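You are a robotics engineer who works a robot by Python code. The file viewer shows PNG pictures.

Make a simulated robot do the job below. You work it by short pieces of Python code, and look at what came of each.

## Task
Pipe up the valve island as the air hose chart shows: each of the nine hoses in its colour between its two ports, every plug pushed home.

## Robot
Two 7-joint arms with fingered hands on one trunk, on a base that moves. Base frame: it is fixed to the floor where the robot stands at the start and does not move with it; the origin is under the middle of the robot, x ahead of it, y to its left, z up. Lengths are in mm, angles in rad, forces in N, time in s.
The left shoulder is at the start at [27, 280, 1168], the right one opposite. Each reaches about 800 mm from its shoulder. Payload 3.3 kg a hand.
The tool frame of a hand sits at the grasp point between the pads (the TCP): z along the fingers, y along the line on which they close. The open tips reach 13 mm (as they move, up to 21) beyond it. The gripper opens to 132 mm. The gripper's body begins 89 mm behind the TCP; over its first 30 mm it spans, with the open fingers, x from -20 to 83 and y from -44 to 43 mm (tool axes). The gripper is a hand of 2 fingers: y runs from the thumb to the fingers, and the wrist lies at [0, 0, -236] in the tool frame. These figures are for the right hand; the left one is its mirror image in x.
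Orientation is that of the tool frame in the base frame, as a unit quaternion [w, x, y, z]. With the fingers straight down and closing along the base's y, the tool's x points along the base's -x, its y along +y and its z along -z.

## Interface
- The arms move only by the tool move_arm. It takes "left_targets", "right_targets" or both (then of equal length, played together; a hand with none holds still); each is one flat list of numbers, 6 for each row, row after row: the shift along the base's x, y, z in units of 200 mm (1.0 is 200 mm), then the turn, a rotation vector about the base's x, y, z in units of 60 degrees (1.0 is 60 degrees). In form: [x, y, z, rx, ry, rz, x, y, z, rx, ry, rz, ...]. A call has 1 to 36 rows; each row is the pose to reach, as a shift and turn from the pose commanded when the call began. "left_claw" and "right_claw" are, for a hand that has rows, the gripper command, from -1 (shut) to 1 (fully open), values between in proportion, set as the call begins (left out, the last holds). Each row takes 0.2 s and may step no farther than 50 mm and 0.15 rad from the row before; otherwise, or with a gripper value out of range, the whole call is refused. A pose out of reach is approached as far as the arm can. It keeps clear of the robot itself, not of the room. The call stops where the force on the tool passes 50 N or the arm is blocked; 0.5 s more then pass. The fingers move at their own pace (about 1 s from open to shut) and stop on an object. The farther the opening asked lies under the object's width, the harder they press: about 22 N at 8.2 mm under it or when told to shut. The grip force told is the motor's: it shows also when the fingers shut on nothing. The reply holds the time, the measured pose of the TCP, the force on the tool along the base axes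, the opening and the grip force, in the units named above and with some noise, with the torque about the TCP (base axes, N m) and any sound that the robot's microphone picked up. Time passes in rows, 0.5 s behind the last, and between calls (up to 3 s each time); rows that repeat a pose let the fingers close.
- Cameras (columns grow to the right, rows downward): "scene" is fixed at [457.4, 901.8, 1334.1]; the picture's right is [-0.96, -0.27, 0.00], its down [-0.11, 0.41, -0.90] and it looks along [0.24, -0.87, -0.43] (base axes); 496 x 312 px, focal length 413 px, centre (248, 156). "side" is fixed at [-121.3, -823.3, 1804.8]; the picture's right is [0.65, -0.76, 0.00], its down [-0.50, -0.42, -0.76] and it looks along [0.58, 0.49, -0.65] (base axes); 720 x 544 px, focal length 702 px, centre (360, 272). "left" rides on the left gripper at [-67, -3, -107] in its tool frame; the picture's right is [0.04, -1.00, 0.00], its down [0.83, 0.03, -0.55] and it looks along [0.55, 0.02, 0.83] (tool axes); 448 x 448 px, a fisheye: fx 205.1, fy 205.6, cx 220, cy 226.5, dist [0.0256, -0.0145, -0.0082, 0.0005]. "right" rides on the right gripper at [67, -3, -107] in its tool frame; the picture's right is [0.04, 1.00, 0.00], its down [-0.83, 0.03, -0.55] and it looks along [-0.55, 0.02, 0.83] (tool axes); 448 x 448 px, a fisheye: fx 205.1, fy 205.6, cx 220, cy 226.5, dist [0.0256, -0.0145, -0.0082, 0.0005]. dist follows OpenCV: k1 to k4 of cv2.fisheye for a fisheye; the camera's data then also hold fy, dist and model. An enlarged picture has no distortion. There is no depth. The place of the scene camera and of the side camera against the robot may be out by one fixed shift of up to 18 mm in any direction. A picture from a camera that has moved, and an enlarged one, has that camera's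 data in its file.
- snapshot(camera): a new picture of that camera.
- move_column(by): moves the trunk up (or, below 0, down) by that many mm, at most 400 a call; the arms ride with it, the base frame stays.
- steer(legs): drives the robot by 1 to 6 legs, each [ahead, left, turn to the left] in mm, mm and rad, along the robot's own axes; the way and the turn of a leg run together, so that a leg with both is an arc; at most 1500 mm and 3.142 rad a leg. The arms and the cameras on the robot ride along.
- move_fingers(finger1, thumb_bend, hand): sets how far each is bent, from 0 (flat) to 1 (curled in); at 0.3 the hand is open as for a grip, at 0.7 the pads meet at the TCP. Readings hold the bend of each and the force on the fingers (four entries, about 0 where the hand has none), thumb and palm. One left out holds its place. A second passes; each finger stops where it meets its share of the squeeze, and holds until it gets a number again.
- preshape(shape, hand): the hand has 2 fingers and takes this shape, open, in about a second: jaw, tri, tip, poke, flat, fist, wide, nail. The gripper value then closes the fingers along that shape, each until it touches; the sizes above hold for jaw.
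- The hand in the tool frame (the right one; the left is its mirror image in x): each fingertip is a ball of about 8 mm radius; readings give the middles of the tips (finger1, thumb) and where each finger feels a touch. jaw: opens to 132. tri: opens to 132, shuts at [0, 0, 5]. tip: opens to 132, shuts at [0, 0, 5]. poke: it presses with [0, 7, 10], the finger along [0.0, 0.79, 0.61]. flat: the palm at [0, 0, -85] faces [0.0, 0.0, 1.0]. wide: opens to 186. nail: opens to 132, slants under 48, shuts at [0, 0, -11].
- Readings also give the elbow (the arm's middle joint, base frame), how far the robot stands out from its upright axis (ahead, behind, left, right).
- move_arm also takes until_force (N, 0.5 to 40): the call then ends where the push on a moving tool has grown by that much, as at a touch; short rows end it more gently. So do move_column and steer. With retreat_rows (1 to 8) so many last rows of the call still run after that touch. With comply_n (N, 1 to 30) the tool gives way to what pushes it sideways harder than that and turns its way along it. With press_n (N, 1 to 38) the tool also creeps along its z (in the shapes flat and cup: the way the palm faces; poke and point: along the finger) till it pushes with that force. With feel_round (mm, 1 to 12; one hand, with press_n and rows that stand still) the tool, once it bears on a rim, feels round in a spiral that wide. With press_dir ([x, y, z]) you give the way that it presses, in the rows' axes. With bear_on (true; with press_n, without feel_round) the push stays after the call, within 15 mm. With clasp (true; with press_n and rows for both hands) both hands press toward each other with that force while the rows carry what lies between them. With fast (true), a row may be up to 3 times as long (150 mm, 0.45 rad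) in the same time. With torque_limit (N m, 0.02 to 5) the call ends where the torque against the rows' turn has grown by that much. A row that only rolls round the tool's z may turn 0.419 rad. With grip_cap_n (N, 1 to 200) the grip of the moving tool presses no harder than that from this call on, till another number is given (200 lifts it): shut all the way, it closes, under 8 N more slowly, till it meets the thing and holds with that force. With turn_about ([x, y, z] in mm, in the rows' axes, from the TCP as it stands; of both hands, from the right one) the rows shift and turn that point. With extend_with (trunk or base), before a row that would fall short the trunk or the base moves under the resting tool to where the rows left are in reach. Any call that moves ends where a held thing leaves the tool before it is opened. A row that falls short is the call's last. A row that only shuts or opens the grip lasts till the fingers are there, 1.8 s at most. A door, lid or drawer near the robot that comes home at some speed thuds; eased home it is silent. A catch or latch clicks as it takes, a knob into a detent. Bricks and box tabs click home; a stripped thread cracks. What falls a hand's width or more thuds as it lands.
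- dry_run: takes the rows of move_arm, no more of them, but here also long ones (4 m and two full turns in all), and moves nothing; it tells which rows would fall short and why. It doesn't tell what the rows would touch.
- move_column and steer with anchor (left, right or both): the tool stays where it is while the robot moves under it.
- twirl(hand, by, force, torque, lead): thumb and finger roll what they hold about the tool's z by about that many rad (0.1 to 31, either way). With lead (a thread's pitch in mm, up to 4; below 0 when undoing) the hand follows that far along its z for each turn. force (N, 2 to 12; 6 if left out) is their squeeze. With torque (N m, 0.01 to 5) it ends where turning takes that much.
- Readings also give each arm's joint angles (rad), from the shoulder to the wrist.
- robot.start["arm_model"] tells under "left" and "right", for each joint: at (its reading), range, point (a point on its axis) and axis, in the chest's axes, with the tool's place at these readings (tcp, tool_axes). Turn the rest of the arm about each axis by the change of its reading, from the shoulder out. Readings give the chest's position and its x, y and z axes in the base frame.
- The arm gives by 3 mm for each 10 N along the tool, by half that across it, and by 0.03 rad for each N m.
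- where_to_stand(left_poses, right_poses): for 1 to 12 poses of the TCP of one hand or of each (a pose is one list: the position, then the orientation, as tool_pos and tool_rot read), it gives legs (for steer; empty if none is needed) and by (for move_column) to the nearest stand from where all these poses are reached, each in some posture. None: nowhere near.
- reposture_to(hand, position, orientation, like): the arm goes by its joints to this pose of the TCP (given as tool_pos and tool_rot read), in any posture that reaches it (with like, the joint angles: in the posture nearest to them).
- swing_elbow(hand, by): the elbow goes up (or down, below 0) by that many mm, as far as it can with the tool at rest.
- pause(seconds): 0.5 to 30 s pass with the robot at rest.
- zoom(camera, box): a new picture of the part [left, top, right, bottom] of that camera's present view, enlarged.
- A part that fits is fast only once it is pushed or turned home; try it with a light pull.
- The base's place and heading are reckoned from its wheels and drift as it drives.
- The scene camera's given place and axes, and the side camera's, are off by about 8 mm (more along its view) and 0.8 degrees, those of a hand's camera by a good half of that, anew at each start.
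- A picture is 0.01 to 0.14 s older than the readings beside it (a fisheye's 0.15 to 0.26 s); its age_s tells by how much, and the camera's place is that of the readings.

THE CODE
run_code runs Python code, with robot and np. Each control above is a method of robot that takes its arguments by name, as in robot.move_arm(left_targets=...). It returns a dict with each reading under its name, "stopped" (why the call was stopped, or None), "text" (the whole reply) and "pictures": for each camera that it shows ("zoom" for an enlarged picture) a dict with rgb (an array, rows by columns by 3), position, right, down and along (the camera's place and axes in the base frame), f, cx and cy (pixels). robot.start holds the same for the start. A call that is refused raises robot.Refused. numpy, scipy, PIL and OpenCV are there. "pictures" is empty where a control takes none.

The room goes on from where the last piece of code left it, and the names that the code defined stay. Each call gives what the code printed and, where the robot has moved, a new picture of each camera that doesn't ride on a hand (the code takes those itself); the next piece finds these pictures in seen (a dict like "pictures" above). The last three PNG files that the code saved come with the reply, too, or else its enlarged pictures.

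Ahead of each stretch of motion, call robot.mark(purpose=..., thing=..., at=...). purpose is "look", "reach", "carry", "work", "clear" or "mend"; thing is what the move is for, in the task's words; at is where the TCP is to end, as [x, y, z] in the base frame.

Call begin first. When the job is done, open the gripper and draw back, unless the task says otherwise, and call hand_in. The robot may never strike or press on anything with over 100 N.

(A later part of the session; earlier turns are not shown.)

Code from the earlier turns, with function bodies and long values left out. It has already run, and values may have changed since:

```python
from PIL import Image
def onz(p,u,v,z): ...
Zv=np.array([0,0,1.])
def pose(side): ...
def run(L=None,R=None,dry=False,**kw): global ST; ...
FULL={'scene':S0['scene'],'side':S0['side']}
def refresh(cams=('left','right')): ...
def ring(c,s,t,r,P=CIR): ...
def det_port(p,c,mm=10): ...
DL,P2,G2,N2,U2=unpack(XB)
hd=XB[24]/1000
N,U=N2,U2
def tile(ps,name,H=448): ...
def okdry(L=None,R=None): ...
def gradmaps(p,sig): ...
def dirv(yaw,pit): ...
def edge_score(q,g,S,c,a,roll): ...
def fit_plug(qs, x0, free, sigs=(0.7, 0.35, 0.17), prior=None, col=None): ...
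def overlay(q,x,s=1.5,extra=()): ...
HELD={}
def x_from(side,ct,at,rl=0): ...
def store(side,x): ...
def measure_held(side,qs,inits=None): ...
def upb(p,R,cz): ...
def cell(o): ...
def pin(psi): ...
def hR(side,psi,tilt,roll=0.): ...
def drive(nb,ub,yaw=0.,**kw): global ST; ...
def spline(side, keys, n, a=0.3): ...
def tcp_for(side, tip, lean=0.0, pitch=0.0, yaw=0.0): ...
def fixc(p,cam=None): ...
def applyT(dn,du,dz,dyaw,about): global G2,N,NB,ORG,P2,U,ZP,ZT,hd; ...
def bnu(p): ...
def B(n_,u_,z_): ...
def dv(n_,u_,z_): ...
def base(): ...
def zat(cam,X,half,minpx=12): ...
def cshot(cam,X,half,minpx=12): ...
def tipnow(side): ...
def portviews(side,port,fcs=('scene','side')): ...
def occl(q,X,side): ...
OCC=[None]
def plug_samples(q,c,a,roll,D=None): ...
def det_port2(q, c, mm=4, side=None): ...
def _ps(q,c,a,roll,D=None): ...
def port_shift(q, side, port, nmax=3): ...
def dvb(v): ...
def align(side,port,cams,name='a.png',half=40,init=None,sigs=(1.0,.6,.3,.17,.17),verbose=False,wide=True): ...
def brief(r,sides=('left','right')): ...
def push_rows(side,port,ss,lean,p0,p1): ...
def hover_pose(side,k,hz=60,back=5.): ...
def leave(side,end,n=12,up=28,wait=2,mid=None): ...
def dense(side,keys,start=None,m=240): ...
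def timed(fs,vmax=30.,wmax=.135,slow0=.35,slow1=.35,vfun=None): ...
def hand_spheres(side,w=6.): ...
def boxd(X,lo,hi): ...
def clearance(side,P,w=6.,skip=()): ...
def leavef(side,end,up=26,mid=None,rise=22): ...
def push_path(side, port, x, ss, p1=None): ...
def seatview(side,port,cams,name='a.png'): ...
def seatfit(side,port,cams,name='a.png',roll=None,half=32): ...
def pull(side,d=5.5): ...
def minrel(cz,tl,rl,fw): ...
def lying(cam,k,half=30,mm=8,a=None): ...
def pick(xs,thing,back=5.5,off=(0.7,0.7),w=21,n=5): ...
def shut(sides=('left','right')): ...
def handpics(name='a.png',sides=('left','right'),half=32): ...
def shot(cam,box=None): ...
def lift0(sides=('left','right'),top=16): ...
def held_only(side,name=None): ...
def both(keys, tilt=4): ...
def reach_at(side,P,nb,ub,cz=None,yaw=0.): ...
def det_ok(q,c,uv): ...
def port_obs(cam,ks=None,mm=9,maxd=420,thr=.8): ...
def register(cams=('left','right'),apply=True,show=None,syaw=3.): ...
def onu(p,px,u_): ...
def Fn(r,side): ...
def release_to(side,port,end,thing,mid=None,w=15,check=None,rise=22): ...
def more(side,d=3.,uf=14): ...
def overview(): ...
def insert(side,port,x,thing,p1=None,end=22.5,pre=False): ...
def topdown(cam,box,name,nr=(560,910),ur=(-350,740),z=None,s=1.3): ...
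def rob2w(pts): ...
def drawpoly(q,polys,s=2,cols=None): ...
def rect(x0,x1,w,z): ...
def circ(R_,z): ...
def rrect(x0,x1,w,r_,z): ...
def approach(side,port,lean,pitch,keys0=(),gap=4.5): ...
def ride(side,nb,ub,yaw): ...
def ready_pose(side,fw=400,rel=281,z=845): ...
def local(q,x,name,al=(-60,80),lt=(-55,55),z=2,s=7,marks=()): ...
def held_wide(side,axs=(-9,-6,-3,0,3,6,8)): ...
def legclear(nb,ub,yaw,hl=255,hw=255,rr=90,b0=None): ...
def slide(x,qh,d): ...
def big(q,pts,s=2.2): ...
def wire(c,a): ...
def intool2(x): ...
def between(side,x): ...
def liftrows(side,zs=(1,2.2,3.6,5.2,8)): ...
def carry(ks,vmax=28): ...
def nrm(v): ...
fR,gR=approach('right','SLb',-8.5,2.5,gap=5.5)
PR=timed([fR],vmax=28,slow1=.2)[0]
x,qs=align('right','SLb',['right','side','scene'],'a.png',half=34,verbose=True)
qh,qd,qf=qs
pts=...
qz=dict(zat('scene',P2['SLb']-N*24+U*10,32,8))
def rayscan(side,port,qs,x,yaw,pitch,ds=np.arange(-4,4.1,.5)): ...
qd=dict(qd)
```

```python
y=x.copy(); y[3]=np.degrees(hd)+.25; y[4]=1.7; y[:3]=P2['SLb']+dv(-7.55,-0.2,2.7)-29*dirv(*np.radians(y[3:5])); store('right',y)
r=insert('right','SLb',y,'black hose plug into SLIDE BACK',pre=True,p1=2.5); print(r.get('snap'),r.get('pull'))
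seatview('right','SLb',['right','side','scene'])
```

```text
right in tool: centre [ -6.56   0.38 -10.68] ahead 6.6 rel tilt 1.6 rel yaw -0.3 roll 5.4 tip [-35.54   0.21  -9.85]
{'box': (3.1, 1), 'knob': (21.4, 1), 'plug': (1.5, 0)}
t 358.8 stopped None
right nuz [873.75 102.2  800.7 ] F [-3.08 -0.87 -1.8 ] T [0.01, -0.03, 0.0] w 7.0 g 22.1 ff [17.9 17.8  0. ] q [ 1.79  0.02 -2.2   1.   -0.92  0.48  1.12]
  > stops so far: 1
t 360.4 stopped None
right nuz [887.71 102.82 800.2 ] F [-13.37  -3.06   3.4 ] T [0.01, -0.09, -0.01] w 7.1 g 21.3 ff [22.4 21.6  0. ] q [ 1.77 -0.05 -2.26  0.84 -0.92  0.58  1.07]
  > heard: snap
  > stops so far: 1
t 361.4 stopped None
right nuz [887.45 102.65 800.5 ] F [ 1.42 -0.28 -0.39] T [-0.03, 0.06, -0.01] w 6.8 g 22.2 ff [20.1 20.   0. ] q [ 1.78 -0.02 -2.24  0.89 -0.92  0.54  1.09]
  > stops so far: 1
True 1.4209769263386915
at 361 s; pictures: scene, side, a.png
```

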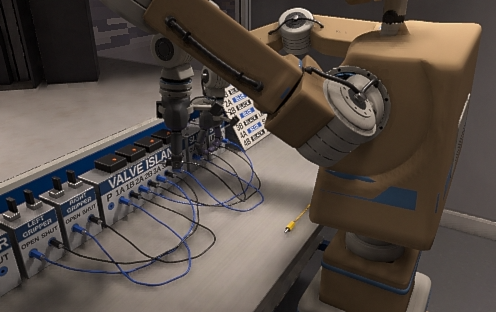

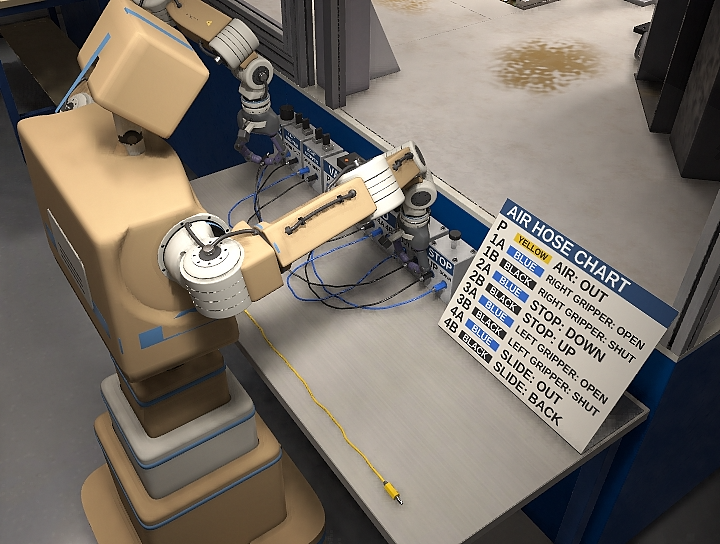

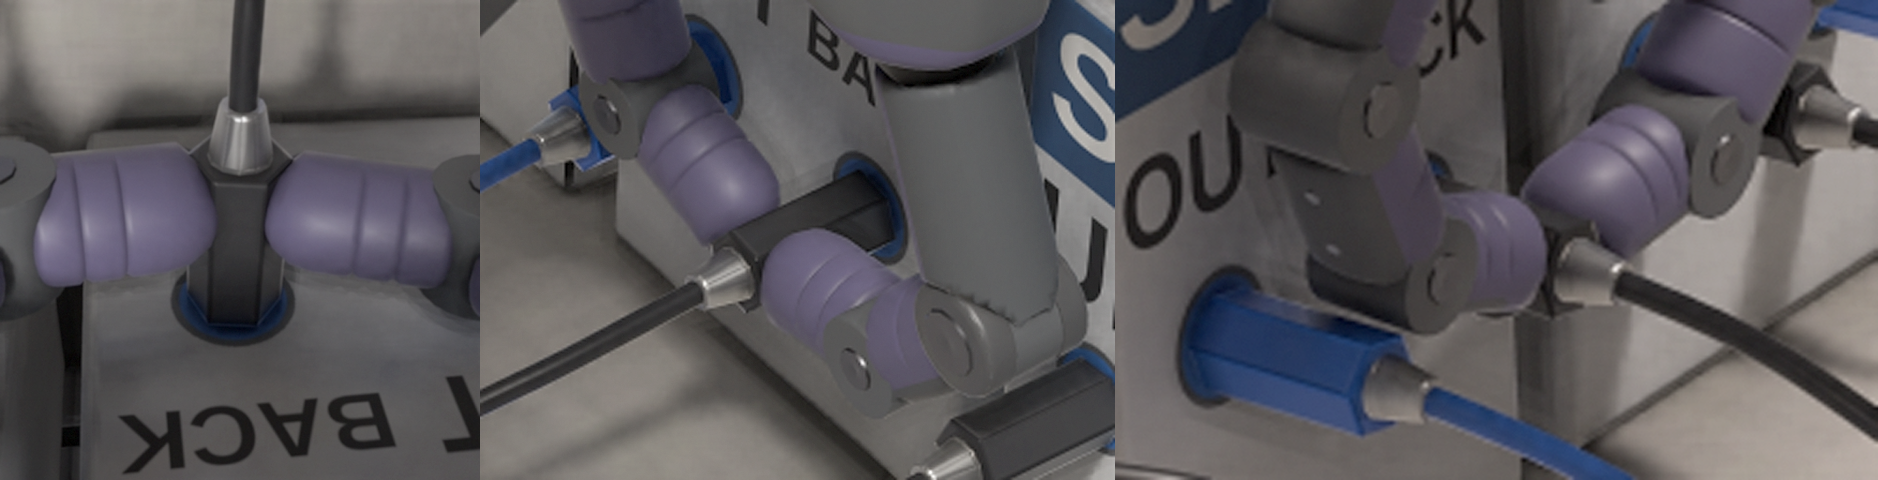

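```python
r=pull('right',0.8); print(Fn(r,'right'))
if Fn(r,'right')>2.5:
    r=release_to('right','SLb',ready_pose('right',fw=395,rel=286,z=858),'black hose plug in SLIDE BACK',w=15.5,rise=14)
HELD['left']=(np.array([6.9,.1,-8.5]),nrm([1,-.002,.01]),1.5)
for l in (-12,-13,-14,-15): print(l,clearance('left',[tcp_for('left',P2['4B']+N*16.5,l,3.5)],7.5,skip=['4A']),clearance('left',[tcp_for('left',P2['4B']+N*16.5,l,3.5)],7.5,skip=['SLo']),clearance('left',[tcp_for('left',P2['4B']+N*16.5,l,3.5)],15))
for ub in (-40,-55,-70): print(ub,[reach_at('left',tcp_for('left',P2['4B']+N*s,-14,3.5),352,ub) for s in (-5,22)])
```

```text
t 362.3 stopped None
right nuz [887.5  101.72 800.9 ] F [6.53 0.82 0.06] T [0.04, 0.09, 0.01] w 6.8 g 21.9 ff [20.  19.3  0. ] q [ 1.78 -0.02 -2.23  0.9  -0.92  0.53  1.09]
  > stops so far: 1
6.533565513863293
17 {'box': (2.6, 0), 'knob': (20.8, 1), 'plug': (-1.3, 0)}
t 367.6 stopped None
right nuz [744.48 -73.03 857.7 ] F [ 0.69 -0.22  0.1 ] T [0.03, 0.01, 0.0] w 16.1 g 0.1 ff [0.1 0.  0. ] q [ 2.05  0.6  -2.07  1.87 -1.29  0.24  2.79]
  > stops so far: 1
-12 {'box': (2.3, 0), 'valve': (14.2, 0), 'knob': (21.8, 0), 'plug': (3.5, 0)} {'box': (2.3, 0), 'valve': (14.2, 0), 'knob': (21.8, 0), 'plug': (-0.4, 0)} {'box': (2.3, 0), 'valve': (14.2, 0), 'knob': (21.8, 0), 'plug': (-1.5, 0)}
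-13 {'box': (1.9, 0), 'valve': (14.3, 0), 'knob': (21.7, 0), 'plug': (2.8, 0)} {'box': (1.9, 0), 'valve': (14.3, 0), 'knob': (21.7, 0), 'plug': (0.1, 0)} {'box': (1.9, 0), 'valve': (14.3, 0), 'knob': (21.7, 0), 'plug': (-1.0, 0)}
-14 {'box': (1.6, 0), 'valve': (14.3, 0), 'knob': (21.7, 0), 'plug': (2.0, 0)} {'box': (1.6, 0), 'valve': (14.3, 0), 'knob': (21.7, 0), 'plug': (0.6, 0)} {'box': (1.6, 0), 'valve': (14.3, 0), 'knob': (21.7, 0), 'plug': (-0.5, 0)}
-15 {'box': (1.3, 0), 'valve': (14.3, 0), 'knob': (21.6, 0), 'plug': (1.1, 0)} {'box': (1.3, 0), 'valve': (14.3, 0), 'knob': (21.6, 0), 'plug': (1.0, 0)} {'box': (1.3, 0), 'valve': (14.3, 0), 'knob': (21.6, 0), 'plug': (-0.8, 0)}
-40 [(0.0, 0.16, 0.92), (0.0, 0.17, 0.5)]
-55 [(0.0, 0.16, 0.96), (0.0, 0.15, 0.53)]
-70 [(0.0, 0.17, 0.98), (0.0, 0.15, 0.57)]
at 368 s; pictures: scene, side
```

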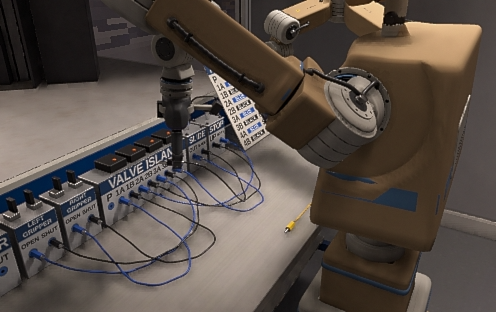

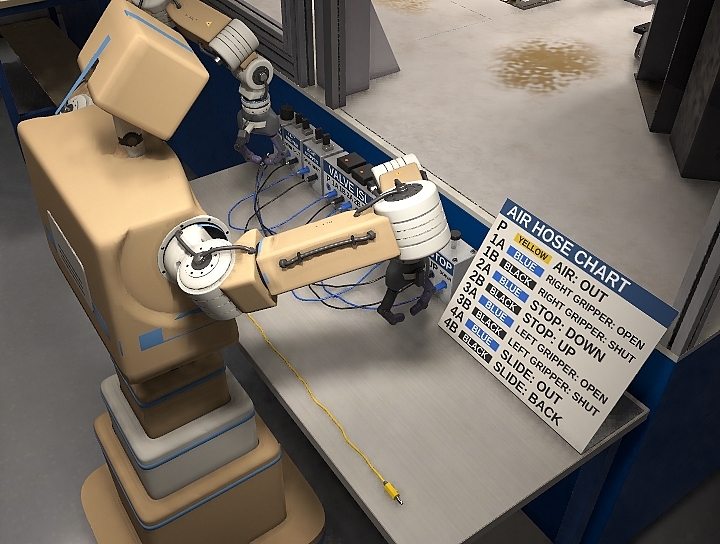

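```python
st=(350,-60,0); print(legclear(*st),bnu(ride('left',*st)),bnu(ride('right',*st)))
robot.mark(purpose='carry',thing='black hose plug to 4B',at=[float(v) for v in ride('left',*st)])
r=drive(*st); brief(r); print(base())
ob=register(cams=('left',),show='a.png',syaw=3.); print(base())
im=held_only('left'); tile([FULL['left'],im],'b.png',700)
```

```text
(np.float64(85.5), np.float64(18.1)) [717.97 158.51 950.3 ] [ 742.63 -345.86  857.7 ]
t 369.9 stopped None
left nuz [718.73 152.38 952.2 ] F [-0.66  0.13  0.2 ] T [-0.02, 0.03, 0.0] w 7.4 g 21.8 ff [19.1 17.7  0. ] q [ 2.34  0.43 -2.02  2.   -1.24  0.48  2.2 ]
right nuz [ 742.59 -352.4   858.9 ] F [0.39 0.84 0.  ] T [-0.01, 0.02, -0.02] w 16.1 g 0.0 ff [0.1 0.  0.1] q [ 2.05  0.59 -2.07  1.87 -1.3   0.24  2.79]
  > stops so far: 1
(np.float64(349.7), np.float64(-63.5), np.float64(-0.18))
no ports seen
(np.float64(349.7), np.float64(-63.5), np.float64(-0.18))
score 0.58 left in tool: centre [ 6.82  0.16 -8.48] ahead 6.8 rel tilt 0.5 rel yaw 0.3 roll 2.7 tip [35.82  0.3  -8.21]
at 370 s; pictures: scene, side, b.png
```

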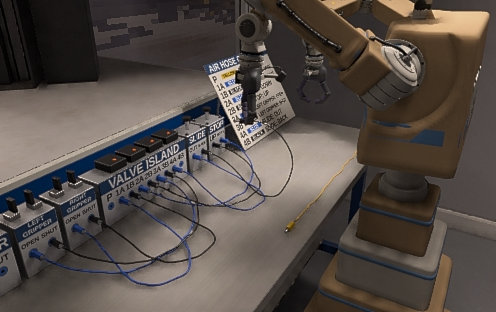

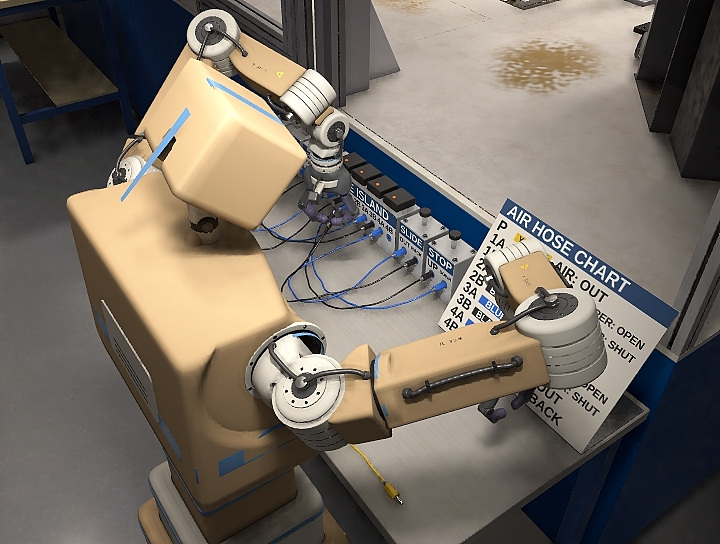

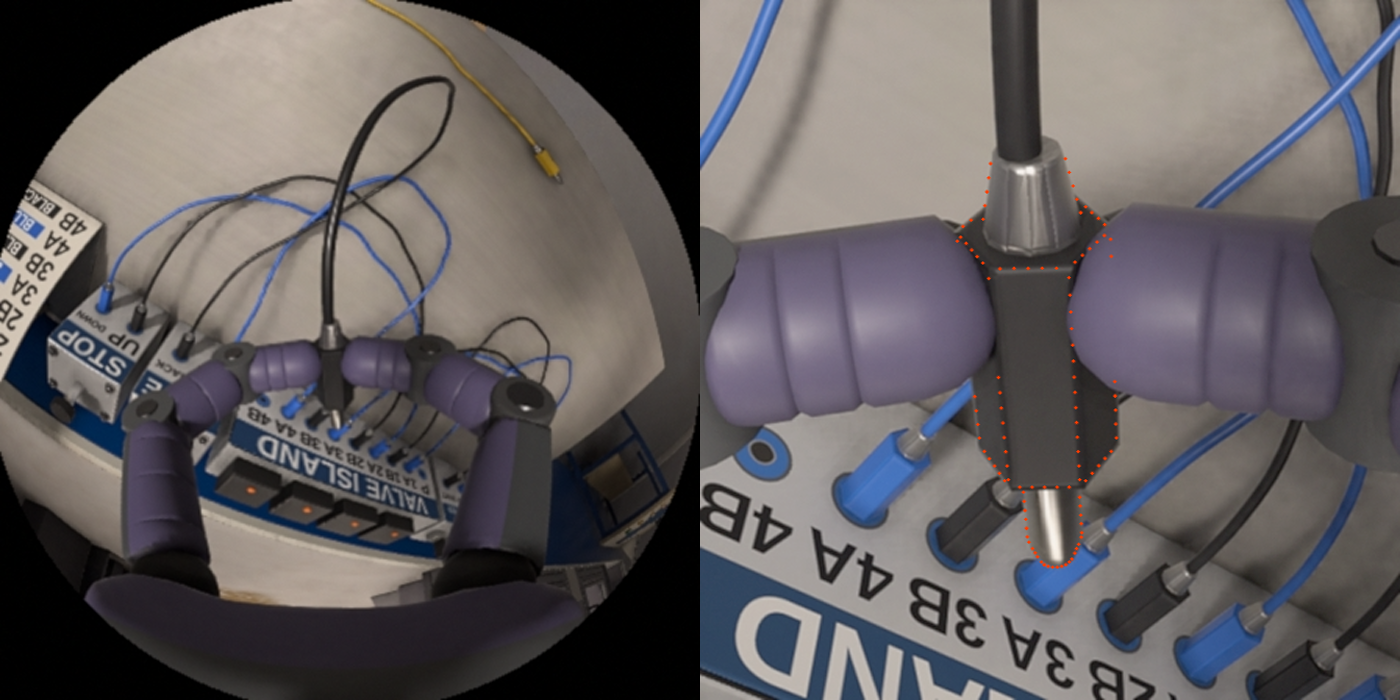

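```python
q=zat('left',P2['4B'],22); o=det_port(q,P2['4B'],9); print(o)
X=onz(q,*o[0],P2['4B'][2]); d1=dvb(X-P2['4B']); print('4B',d1)
ims=[overlay(q,None,extra=[ring(X,U,Zv,3.3)])]; dd=[]
OCC[0]='left'
for k in ('4A','SLb','STu','STd'):
    c=P2[k]-N*13+dv(*d1); qq=zat('left',c,28)
    if qq is None: continue
    res_=[fit_plug([qq],np.r_[c,np.degrees(hd),0,rl],[0,1,5]) for rl in (-20,0,20)]; xx,sc=max(res_,key=lambda o:o[1])
    print(k,dvb(xx[:3]-(P2[k]-N*13)),round(sc,2)); ims.append(overlay(qq,xx))
OCC[0]=None; tile(ims,'a.png',400)
```

```text
(array([198.17, 219.98]), np.float32(0.7515516))
4B [ 3.1  -4.82  0.  ]
4A [ 2.82 -5.24  0.  ] 0.36
SLb [ 1.87 -5.76  0.  ] 0.45
STu [ 1.81 -6.04  0.  ] 0.49
STd [ 0.57 -5.84  0.  ] 0.37
at 370 s; pictures: a.png
```

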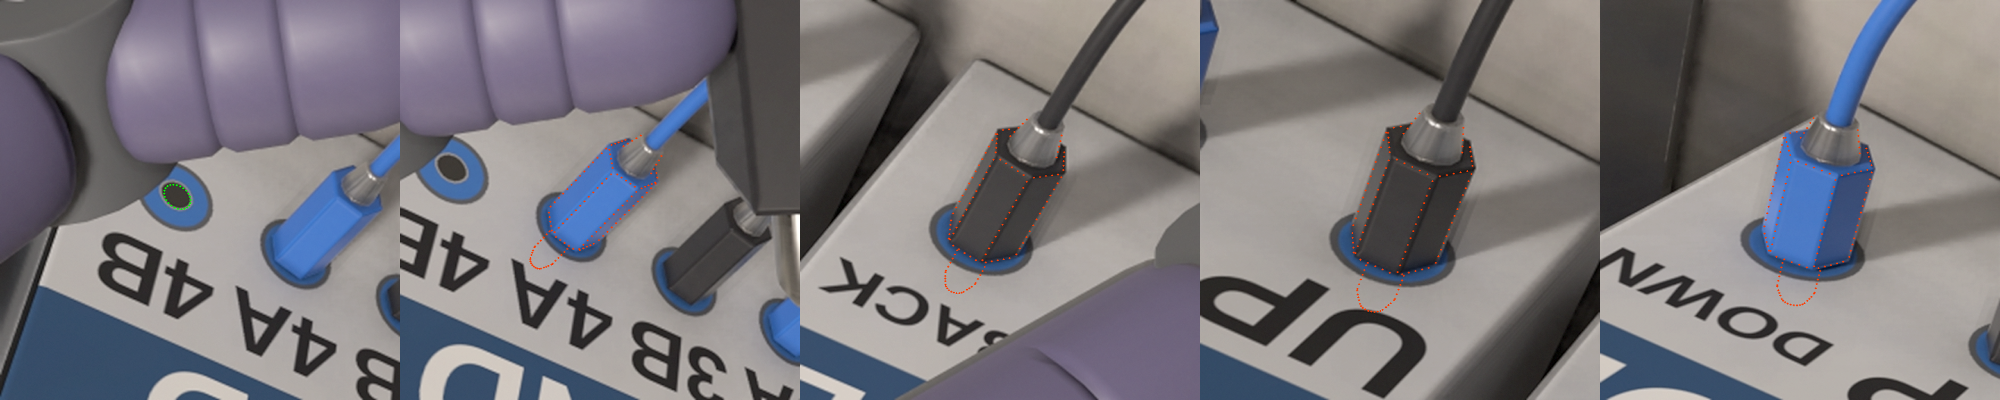

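```python
applyT(2.5,-5.1,0,0,P2['4B']); print(base(),[reach_at('left',tcp_for('left',P2['4B']+N*s,-14.3,3.5),*base()[:2]) for s in (-5,22)])
fL,gL=approach('left','4B',-14.3,3.5,gap=6)
PL=timed([fL],vmax=28,slow1=.2)[0]; print(len(PL),clearance('left',PL))
if okdry(PL+[tcp_for('left',P2['4B']+N*22,-14.3,3.5)]):
    robot.mark(purpose='carry',thing='black hose plug to 4B',at=[float(v) for v in gL[0]])
    r=run(PL); brief(r,('left',))
    x,qs=align('left','4B',['left','side','scene'],'a.png',half=34,verbose=True)
```

```text
(np.float64(347.2), np.float64(-58.4), np.float64(-0.18)) [(0.0, 0.16, 0.89), (0.0, 0.12, 0.46)]
11 {'box': (23.4, 10), 'plug': (8.0, 10)}
t 373.2 stopped None
left nuz [863.21 204.38 798.8 ] F [0.48 0.14 0.  ] T [0.0, 0.03, 0.03] w 7.3 g 22.1 ff [18.8 17.8  0.1] q [ 1.82  0.08 -2.31  1.05 -1.19  0.32  0.98]
  > stops so far: 1
[('left', [('4B', [0.63, -2.5], 0.69)]), ('side', []), ('scene', [('4B', [0.35, 0.29], 0.63)])]
    0.521 tip-port [-5.12  0.1  -0.15] yaw -0.3 pitch 4.3
    0.519 tip-port [-5.11  0.11 -0.17] yaw -0.3 pitch 4.3
    0.519 tip-port [-5.12  0.1  -0.16] yaw -0.3 pitch 4.3
    0.497 tip-port [-5.1   0.05 -0.28] yaw -0.4 pitch 4.1
    0.434 tip-port [-5.17 -0.63  0.98] yaw -3.1 pitch 7.8
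    0.432 tip-port [-5.14 -0.54  0.84] yaw -3.0 pitch 7.6
    0.427 tip-port [-5.16 -0.62  0.93] yaw -3.1 pitch 7.8
left in tool: centre [  7.96   0.77 -10.75] ahead 8.0 rel tilt -0.1 rel yaw 0.2 roll 1.2 tip [ 36.96   0.86 -10.78]
at 373 s; pictures: scene, side, a.png
```

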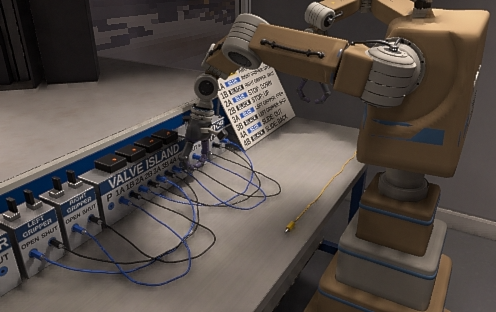

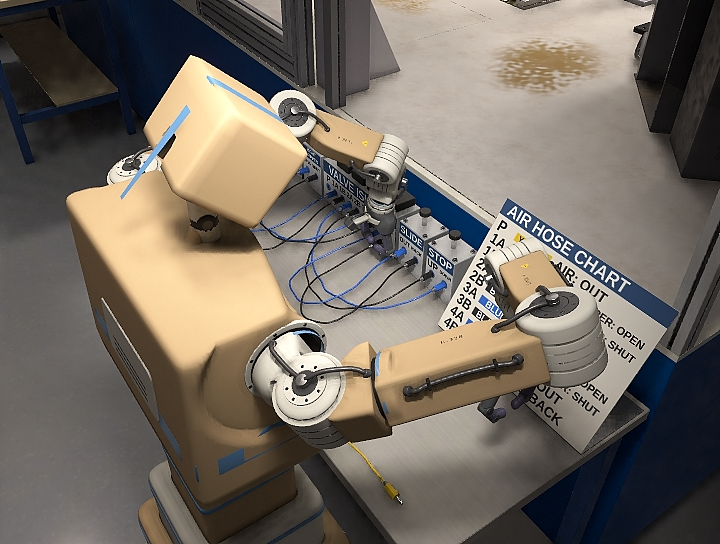

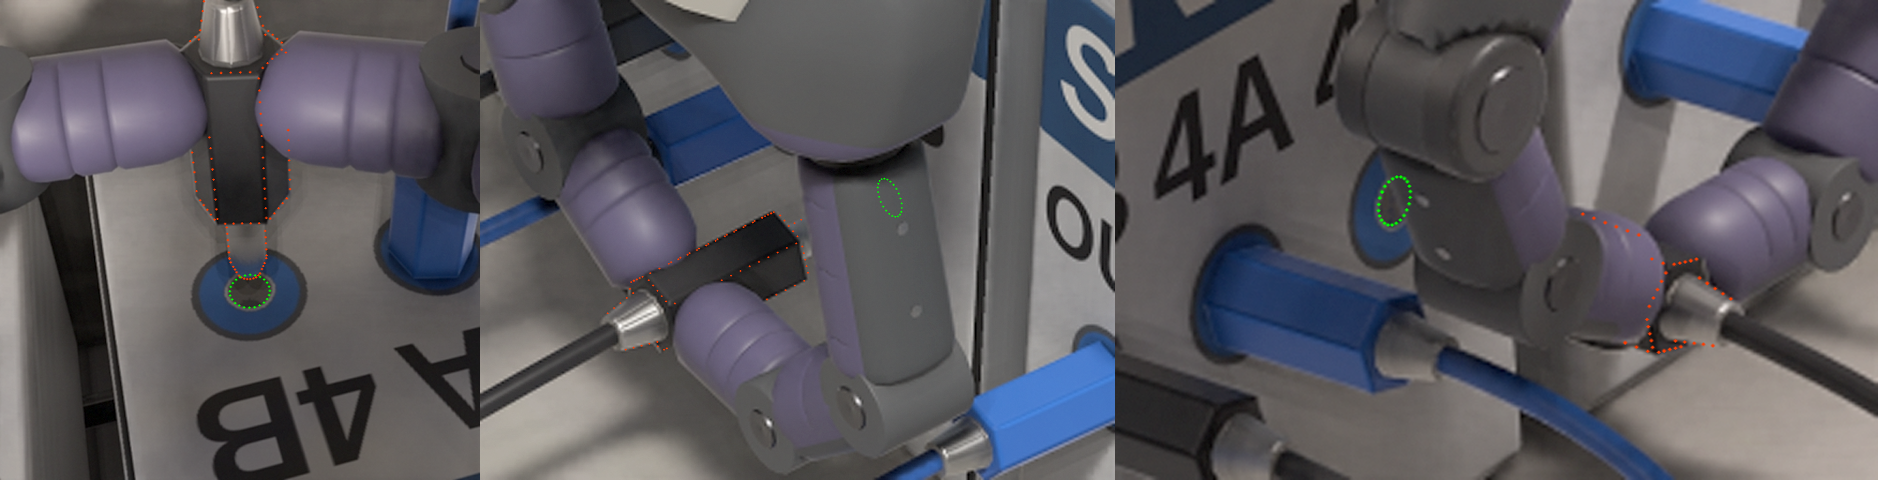

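```python
r=insert('left','4B',x,'black hose plug into 4B',pre=False); print(r.get('snap'),r.get('pull'))
seatview('left','4B',['left','side','scene'])
```

```text
{'box': (2.3, 1), 'valve': (15.5, 1), 'knob': (22.5, 1), 'plug': (-0.1, 0)}
t 374.2 stopped None
left nuz [871.47 202.35 799.3 ] F [-2.12 -0.6  -1.4 ] T [0.01, 0.01, -0.05] w 7.2 g 21.6 ff [19.3 17.5  0. ] q [ 1.8   0.03 -2.35  0.94 -1.19  0.38  0.94]
  > stops so far: 1
t 375.7 stopped None
left nuz [886.15 203.39 801.4 ] F [-16.36   0.15   0.1 ] T [0.0, -0.09, -0.02] w 7.1 g 21.4 ff [19.8 19.8  0. ] q [ 1.76 -0.05 -2.41  0.73 -1.22  0.49  0.83]
  > heard: snap
  > stops so far: 1
t 376.7 stopped None
left nuz [885.78 203.59 801.7 ] F [ 4.08 -0.73 -0.61] T [0.03, 0.08, -0.02] w 6.9 g 22.0 ff [20.  18.5  0.1] q [ 1.78 -0.01 -2.36  0.81 -1.22  0.43  0.86]
  > stops so far: 1
True 4.081927865063687
at 377 s; pictures: scene, side, a.png
```

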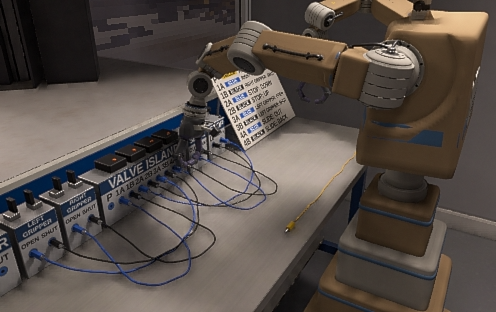

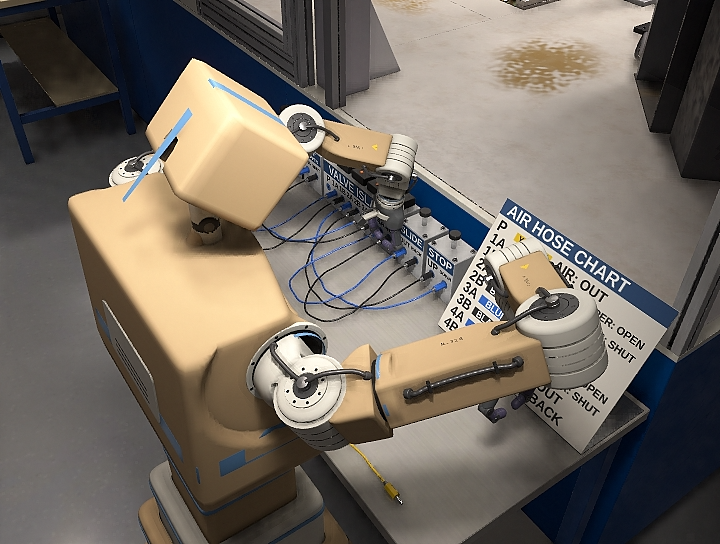

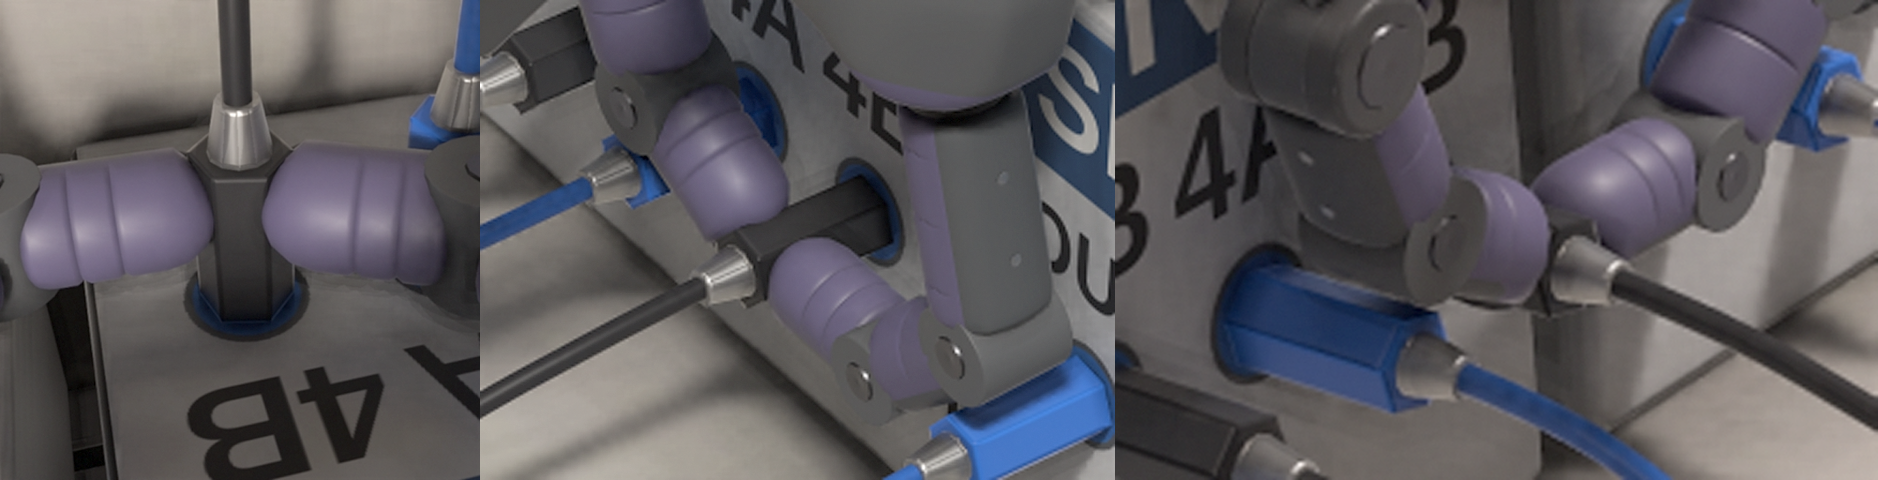

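```python
r=release_to('left','4B',ready_pose('left',fw=395,rel=286,z=858),'black hose plug in 4B',w=14.5,rise=14)
st=(140,-22,0); print(legclear(*st))
if r is not None and r['stopped'] is None:
    robot.mark(purpose='reach',thing='yellow hose for P',at=[float(v) for v in ride('left',*st)])
    r=drive(*st); brief(r); print(base())
    refresh(); tile([FULL['left'],FULL['right']],'c.png',600)
    xL,qL=lying('left','9L',mm=14,a=U); xR,qR=lying('right','9R',mm=14,a=-U)
    tile([overlay(qL,xL),overlay(qR,xR)],'b.png',520)
```

```text
17 {'box': (1.4, 0), 'valve': (14.6, 0), 'knob': (21.5, 1), 'plug': (-0.4, 1)}
t 381.9 stopped None
left nuz [740.41 226.99 858.6 ] F [-0.52  0.37 -0.2 ] T [0.01, -0.03, -0.01] w 14.1 g 0.0 ff [0.  0.1 0.1] q [ 2.07  0.58 -2.09  1.87 -1.28  0.26  2.79]
  > stops so far: 1
(np.float64(87.2), np.float64(22.5))
t 383.8 stopped None
left nuz [529.44 261.86 858.9 ] F [0.07 0.12 0.4 ] T [0.03, 0.02, -0.05] w 14.1 g 0.1 ff [0. 0. 0.] q [ 2.07  0.58 -2.09  1.87 -1.28  0.26  2.79]
right nuz [ 530.38 -309.89  857.9 ] F [ 0.04  0.22 -0.5 ] T [0.0, -0.01, -0.02] w 16.1 g 0.1 ff [0. 0. 0.] q [ 2.06  0.6  -2.07  1.88 -1.3   0.24  2.79]
  > stops so far: 1
(np.float64(140.0), np.float64(-22.1), np.float64(-0.18))
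9L at [533.54 262.43 768.18] moved [-3.44  0.45  0.  ] yaw 88.3 score 0.58
9R at [ 525.51 -307.74  768.18] moved [-7.58  2.95  0.  ] yaw -91.2 score 0.49
at 384 s; pictures: scene, side, c.png, b.png
```

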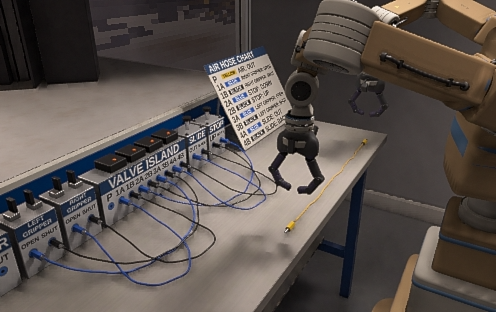

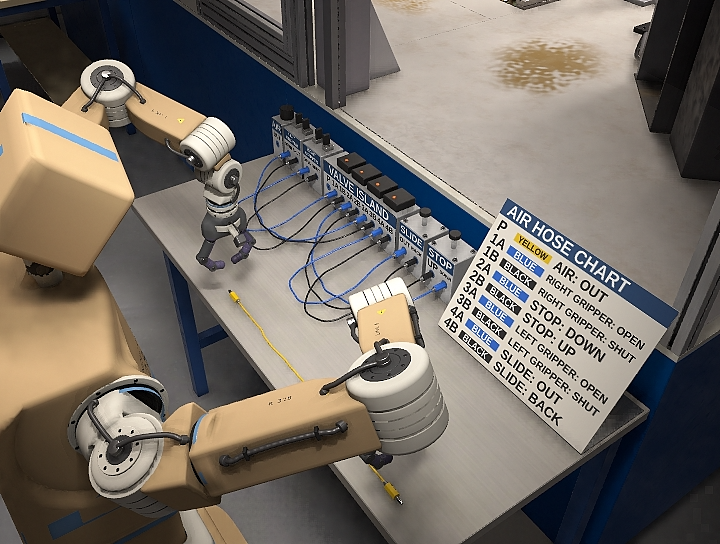

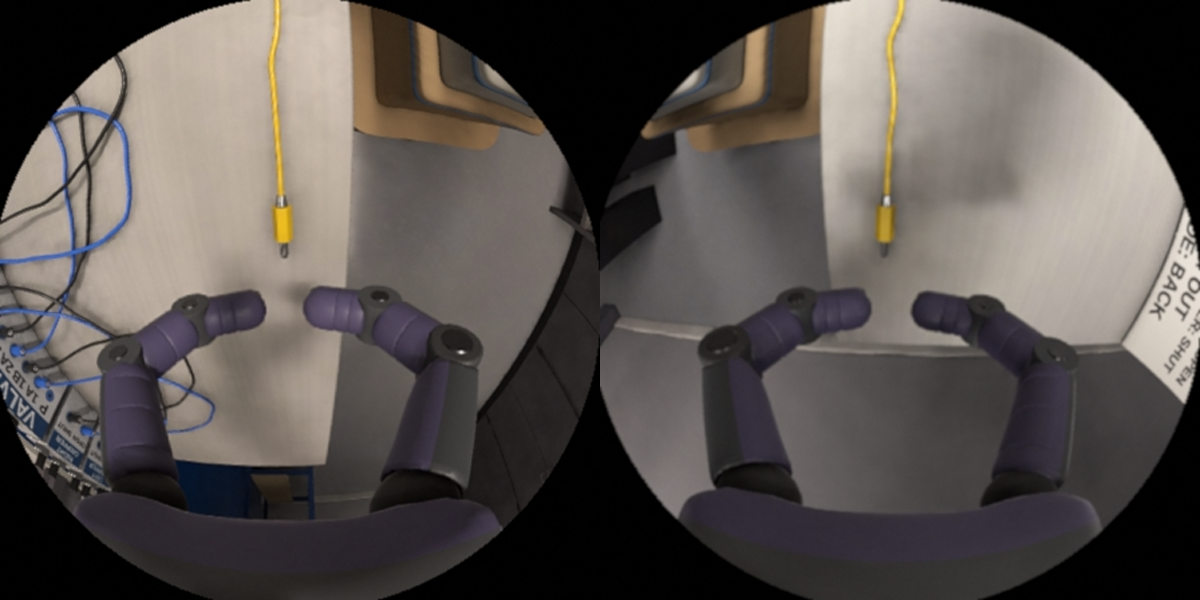

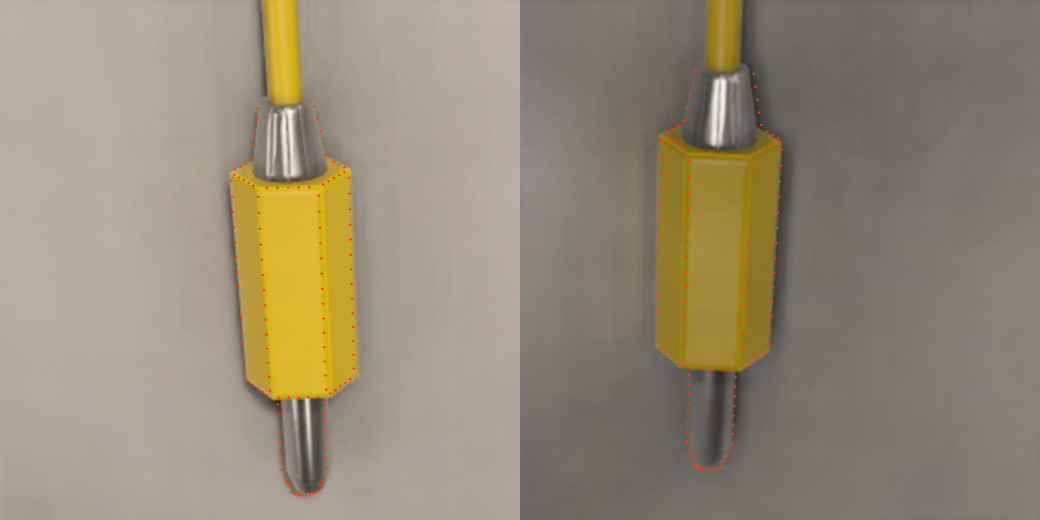

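```python
r=pick({'left':xL,'right':xR},'yellow hose for P',back=6.3,off=(-0.4,-0.4),w=20.5,n=7)
handpics()
```

```text
left {}
right {}
left off target [ 0.27  1.56 -0.95]
right off target [-0.17 -0.78  0.75]
t 386.8 stopped None
left nuz [533.4  258.51 757.9 ] F [ 0.16 -0.19  1.78] T [-0.03, 0.01, 0.0] w 19.3 g 0.1 ff [1.6 1.6 0.1] q [ 1.82  0.54 -2.14  1.77 -1.14  0.05  2.74]
right nuz [ 525.46 -302.45  757.7 ] F [-0.05  0.08  0.51] T [0.03, -0.02, 0.0] w 19.9 g 0.1 ff [0.1 0.6 0. ] q [ 1.83  0.55 -2.16  1.81 -1.13  0.04  2.82]
  > stops so far: 1
at 387 s; pictures: scene, side, a.png
```

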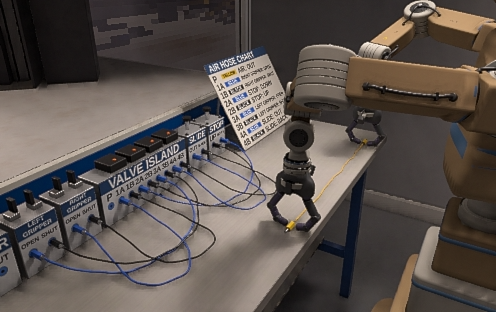

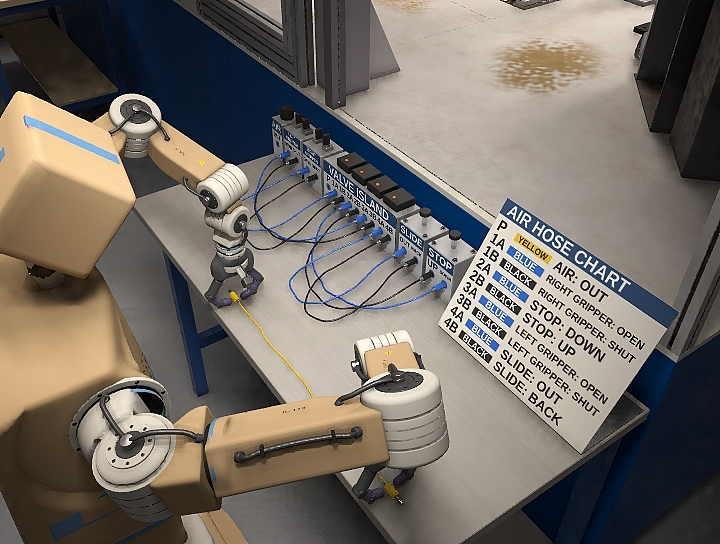

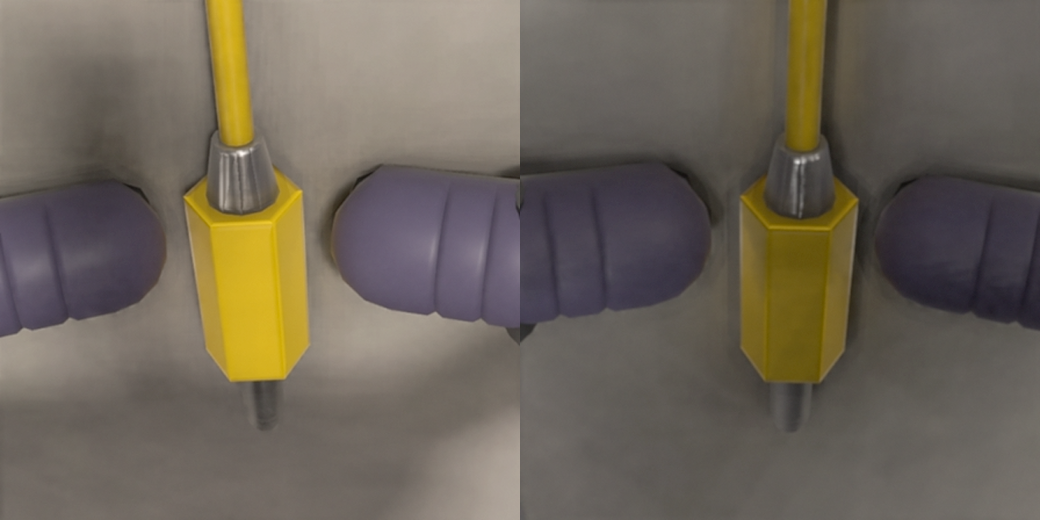

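```python
r=shut()
if all(3<r[s+'_grip_width']<11.5 for s in ('left','right')):
    robot.mark(purpose='carry',thing='yellow hose for P',at=[float(v) for v in pose('left')[0]+Zv*8])
    r=run(liftrows('left'),liftrows('right')); brief(r)
ims=[held_only(s) for s in ('left','right')]; tile(ims,'a.png',520)
for l in (0,3,6): print(l,clearance('left',[tcp_for('left',P2['AIR']+N*16.5,l,2.5)],15))
for l in (11,12,13,14,15): print(l,clearance('right',[tcp_for('right',P2['P']+N*16.5,l,3)],7,skip=['1A']),clearance('right',[tcp_for('right',P2['P']+N*16.5,l,3)],7,skip=['RGs'])['plug'])
for ub in (330,350,370,390):
    print(ub,[reach_at('left',tcp_for('left',P2['AIR']+N*s,3,2.5),350,ub) for s in (-5,22)],[legclear(*st,b0=(350,ub,0)) for st in ((290,445,35),(285,435,38),(280,425,41))])
for st in ((290,445,35),(285,435,38),(280,425,41)): print(st,[reach_at('right',tcp_for('right',P2['P']+N*s,13,3),*st[:2],yaw=st[2]) for s in (-5,22)])
```

```text
t 389.3 stopped None
left nuz [533.4  258.51 758.  ] F [0.18 0.24 3.76] T [0.0, -0.01, -0.02] w 9.9 g 6.5 ff [6.3 5.6 0.1] q [ 1.82  0.54 -2.14  1.77 -1.14  0.05  2.74]
right nuz [ 525.57 -302.84  758.1 ] F [ 0.68 -0.38  3.99] T [0.0, -0.01, 0.0] w 10.4 g 5.0 ff [3.9 4.  0. ] q [ 1.83  0.55 -2.15  1.81 -1.13  0.04  2.81]
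  > stops so far: 1
t 390.8 stopped None
left nuz [530.09 256.64 764.1 ] F [-0.51  0.69  0.  ] T [-0.02, 0.0, 0.01] w 6.4 g 11.2 ff [7.4 7.3 0.1] q [ 1.82  0.54 -2.13  1.78 -1.15  0.05  2.75]
right nuz [ 522.44 -301.33  765.7 ] F [ 0.32 -0.01  0.2 ] T [0.04, 0.02, 0.02] w 5.5 g 12.0 ff [8.3 8.1 0. ] q [ 1.81  0.56 -2.1   1.83 -1.18  0.02  2.82]
  > stops so far: 1
score 0.54 left in tool: centre [ 5.56  0.17 -7.95] ahead 5.6 rel tilt 2.0 rel yaw 0.3 roll 2.8 tip [34.55  0.34 -6.94]
score 0.46 right in tool: centre [-5.57 -0.11 -8.57] ahead 5.6 rel tilt 1.6 rel yaw -0.6 roll 1.6 tip [-34.55  -0.42  -7.77]
0 {'box': (7.2, 0), 'knob': (21.4, 0), 'plug': (11.1, 0)}
3 {'box': (7.3, 0), 'knob': (21.5, 0), 'plug': (12.8, 0)}
6 {'box': (6.4, 0), 'knob': (21.6, 0), 'plug': (14.6, 0)}
11 {'box': (2.6, 0), 'valve': (13.7, 0), 'knob': (21.6, 0), 'plug': (4.0, 0)} (-0.3, 0)
12 {'box': (2.2, 0), 'valve': (13.8, 0), 'knob': (21.6, 0), 'plug': (3.3, 0)} (0.1, 0)
13 {'box': (1.8, 0), 'valve': (14.1, 0), 'knob': (21.5, 0), 'plug': (2.7, 0)} (0.6, 0)
14 {'box': (1.5, 0), 'valve': (14.5, 0), 'knob': (21.5, 0), 'plug': (1.9, 0)} (1.1, 0)
15 {'box': (1.2, 0), 'valve': (15.0, 0), 'knob': (21.4, 0), 'plug': (1.1, 0)} (1.5, 0)
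330 [(0.0, 0.24, 0.91), (0.0, 0.27, 0.52)] [(np.float64(33.4), np.float64(10.6)), (np.float64(39.1), np.float64(10.8)), (np.float64(44.3), np.float64(11.1))]
350 [(0.0, 0.24, 0.96), (0.0, 0.25, 0.58)] [(np.float64(26.6), np.float64(12.1)), (np.float64(31.5), np.float64(12.3)), (np.float64(35.9), np.float64(12.8))]
370 [(0.0, 0.25, 1.0), (0.0, 0.24, 0.64)] [(np.float64(18.8), np.float64(13.5)), (np.float64(22.8), np.float64(13.9)), (np.float64(26.3), np.float64(14.3))]
390 [(0.0, 0.25, 1.03), (0.0, 0.24, 0.69)] [(np.float64(9.6), np.float64(14.9)), (np.float64(12.9), np.float64(15.3)), (np.float64(15.5), np.float64(15.9))]
(290, 445, 35) [(0.0, 0.14, 1.07), (0.0, 0.12, 0.8)]
(285, 435, 38) [(0.0, 0.14, 1.11), (0.0, 0.12, 0.86)]
(280, 425, 41) [(0.0, 0.14, 1.15), (0.0, 0.12, 0.92)]
at 391 s; pictures: scene, side, a.png
```

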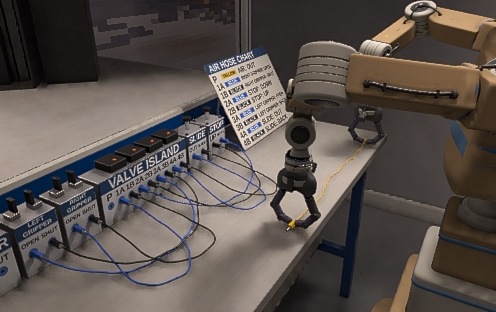

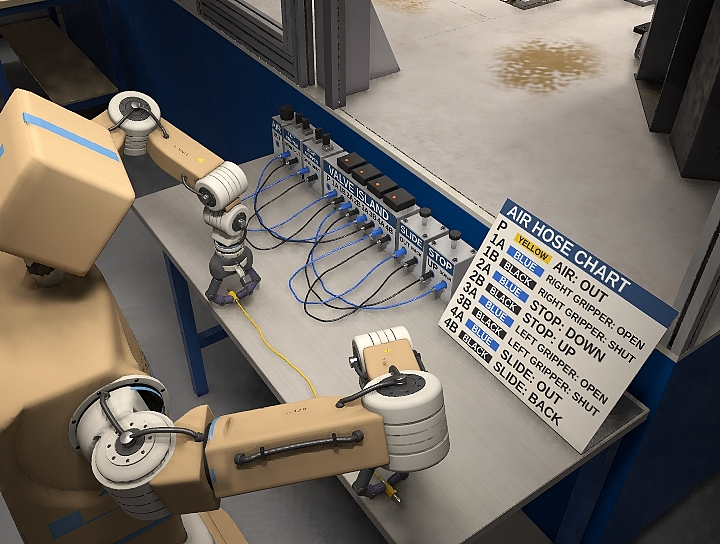

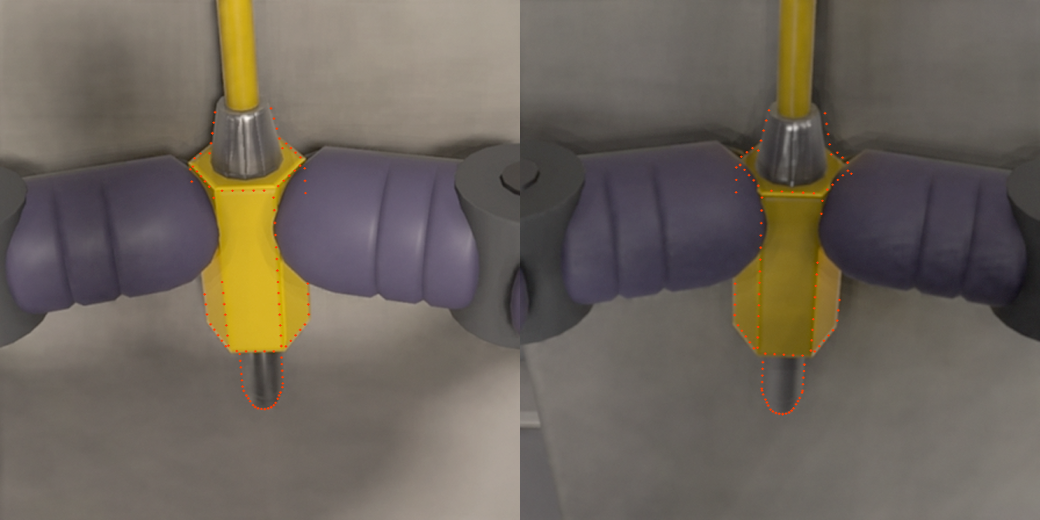

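```python
fL=dense('left',[(.3,B(545,250,802),hR('left',83,4)),(.62,B(545,232,870),hR('left',63,4)),(1,B(515,196,950),hR('left',40,4))])
fR=dense('right',[(.3,B(541,-293,802),hR('right',-84,4)),(.62,B(545,-270,870),hR('right',-63,4)),(1,B(515,-224,950),hR('right',-40,4))])
PL,PR=timed([fL,fR],vmax=30,slow0=.22); print(len(PL),[round(float(np.linalg.norm(a[0]-b[0]))) for a,b in zip(PL,PR)])
if okdry(PL,PR):
    robot.mark(purpose='carry',thing='yellow hose for P',at=[float(v) for v in PL[-1][0]])
    r=run(PL,PR); brief(r)
    st=(349,346,0); print(legclear(*st))
    if r['stopped'] is None and min(r['left_grip_width'],r['right_grip_width'])>2 and min(r['left_gripper_force'],r['right_gripper_force'])>17:
        robot.mark(purpose='carry',thing='yellow hose for P',at=[float(v) for v in ride('left',*st)])
        r=drive(*st); brief(r,()); print(base())
        ob=register(show='c.png',syaw=6.); print(base())
    ims=[held_only(s) for s in ('left','right')]; tile(ims,'a.png',420)
    tile([FULL['left'],FULL['right']],'b.png',600)
```

```text
10 [556, 552, 542, 528, 515, 498, 476, 452, 432, 420]
t 393.9 stopped None
left nuz [516.02 196.54 949.1 ] F [ 0.36 -0.52 -0.1 ] T [0.0, -0.02, 0.03] w 5.1 g 22.3 ff [19.  18.6  0. ] q [ 2.33  0.44 -2.02  1.96 -1.26  0.48  2.15]
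right nuz [ 516.09 -221.96  948.6 ] F [-0.21  0.36  0.2 ] T [-0.01, -0.01, 0.0] w 3.6 g 22.1 ff [20.2 19.9  0. ] q [ 2.33  0.38 -2.01  1.94 -1.24  0.49  2.2 ]
  > stops so far: 1
(np.float64(81.6), np.float64(21.0))
t 396.7 stopped None
  > stops so far: 1
(np.float64(348.6), np.float64(353.2), np.float64(0.45))
register [('l', 'AIR'), ('l', 'P')] dn du dz [2.88 2.4  0.03] yaw deg -0.02 rms 0.48
(np.float64(345.9), np.float64(350.5), np.float64(0.47))
score 0.61 left in tool: centre [ 5.7   0.36 -8.08] ahead 5.7 rel tilt 0.8 rel yaw 0.2 roll 0.1 tip [34.69  0.45 -7.68]
score 0.46 right in tool: centre [-5.47 -0.37 -8.24] ahead 5.5 rel tilt -2.5 rel yaw 0.4 roll 1.1 tip [-34.44  -0.15  -9.52]
at 397 s; pictures: scene, side, c.png, a.png, b.png
```

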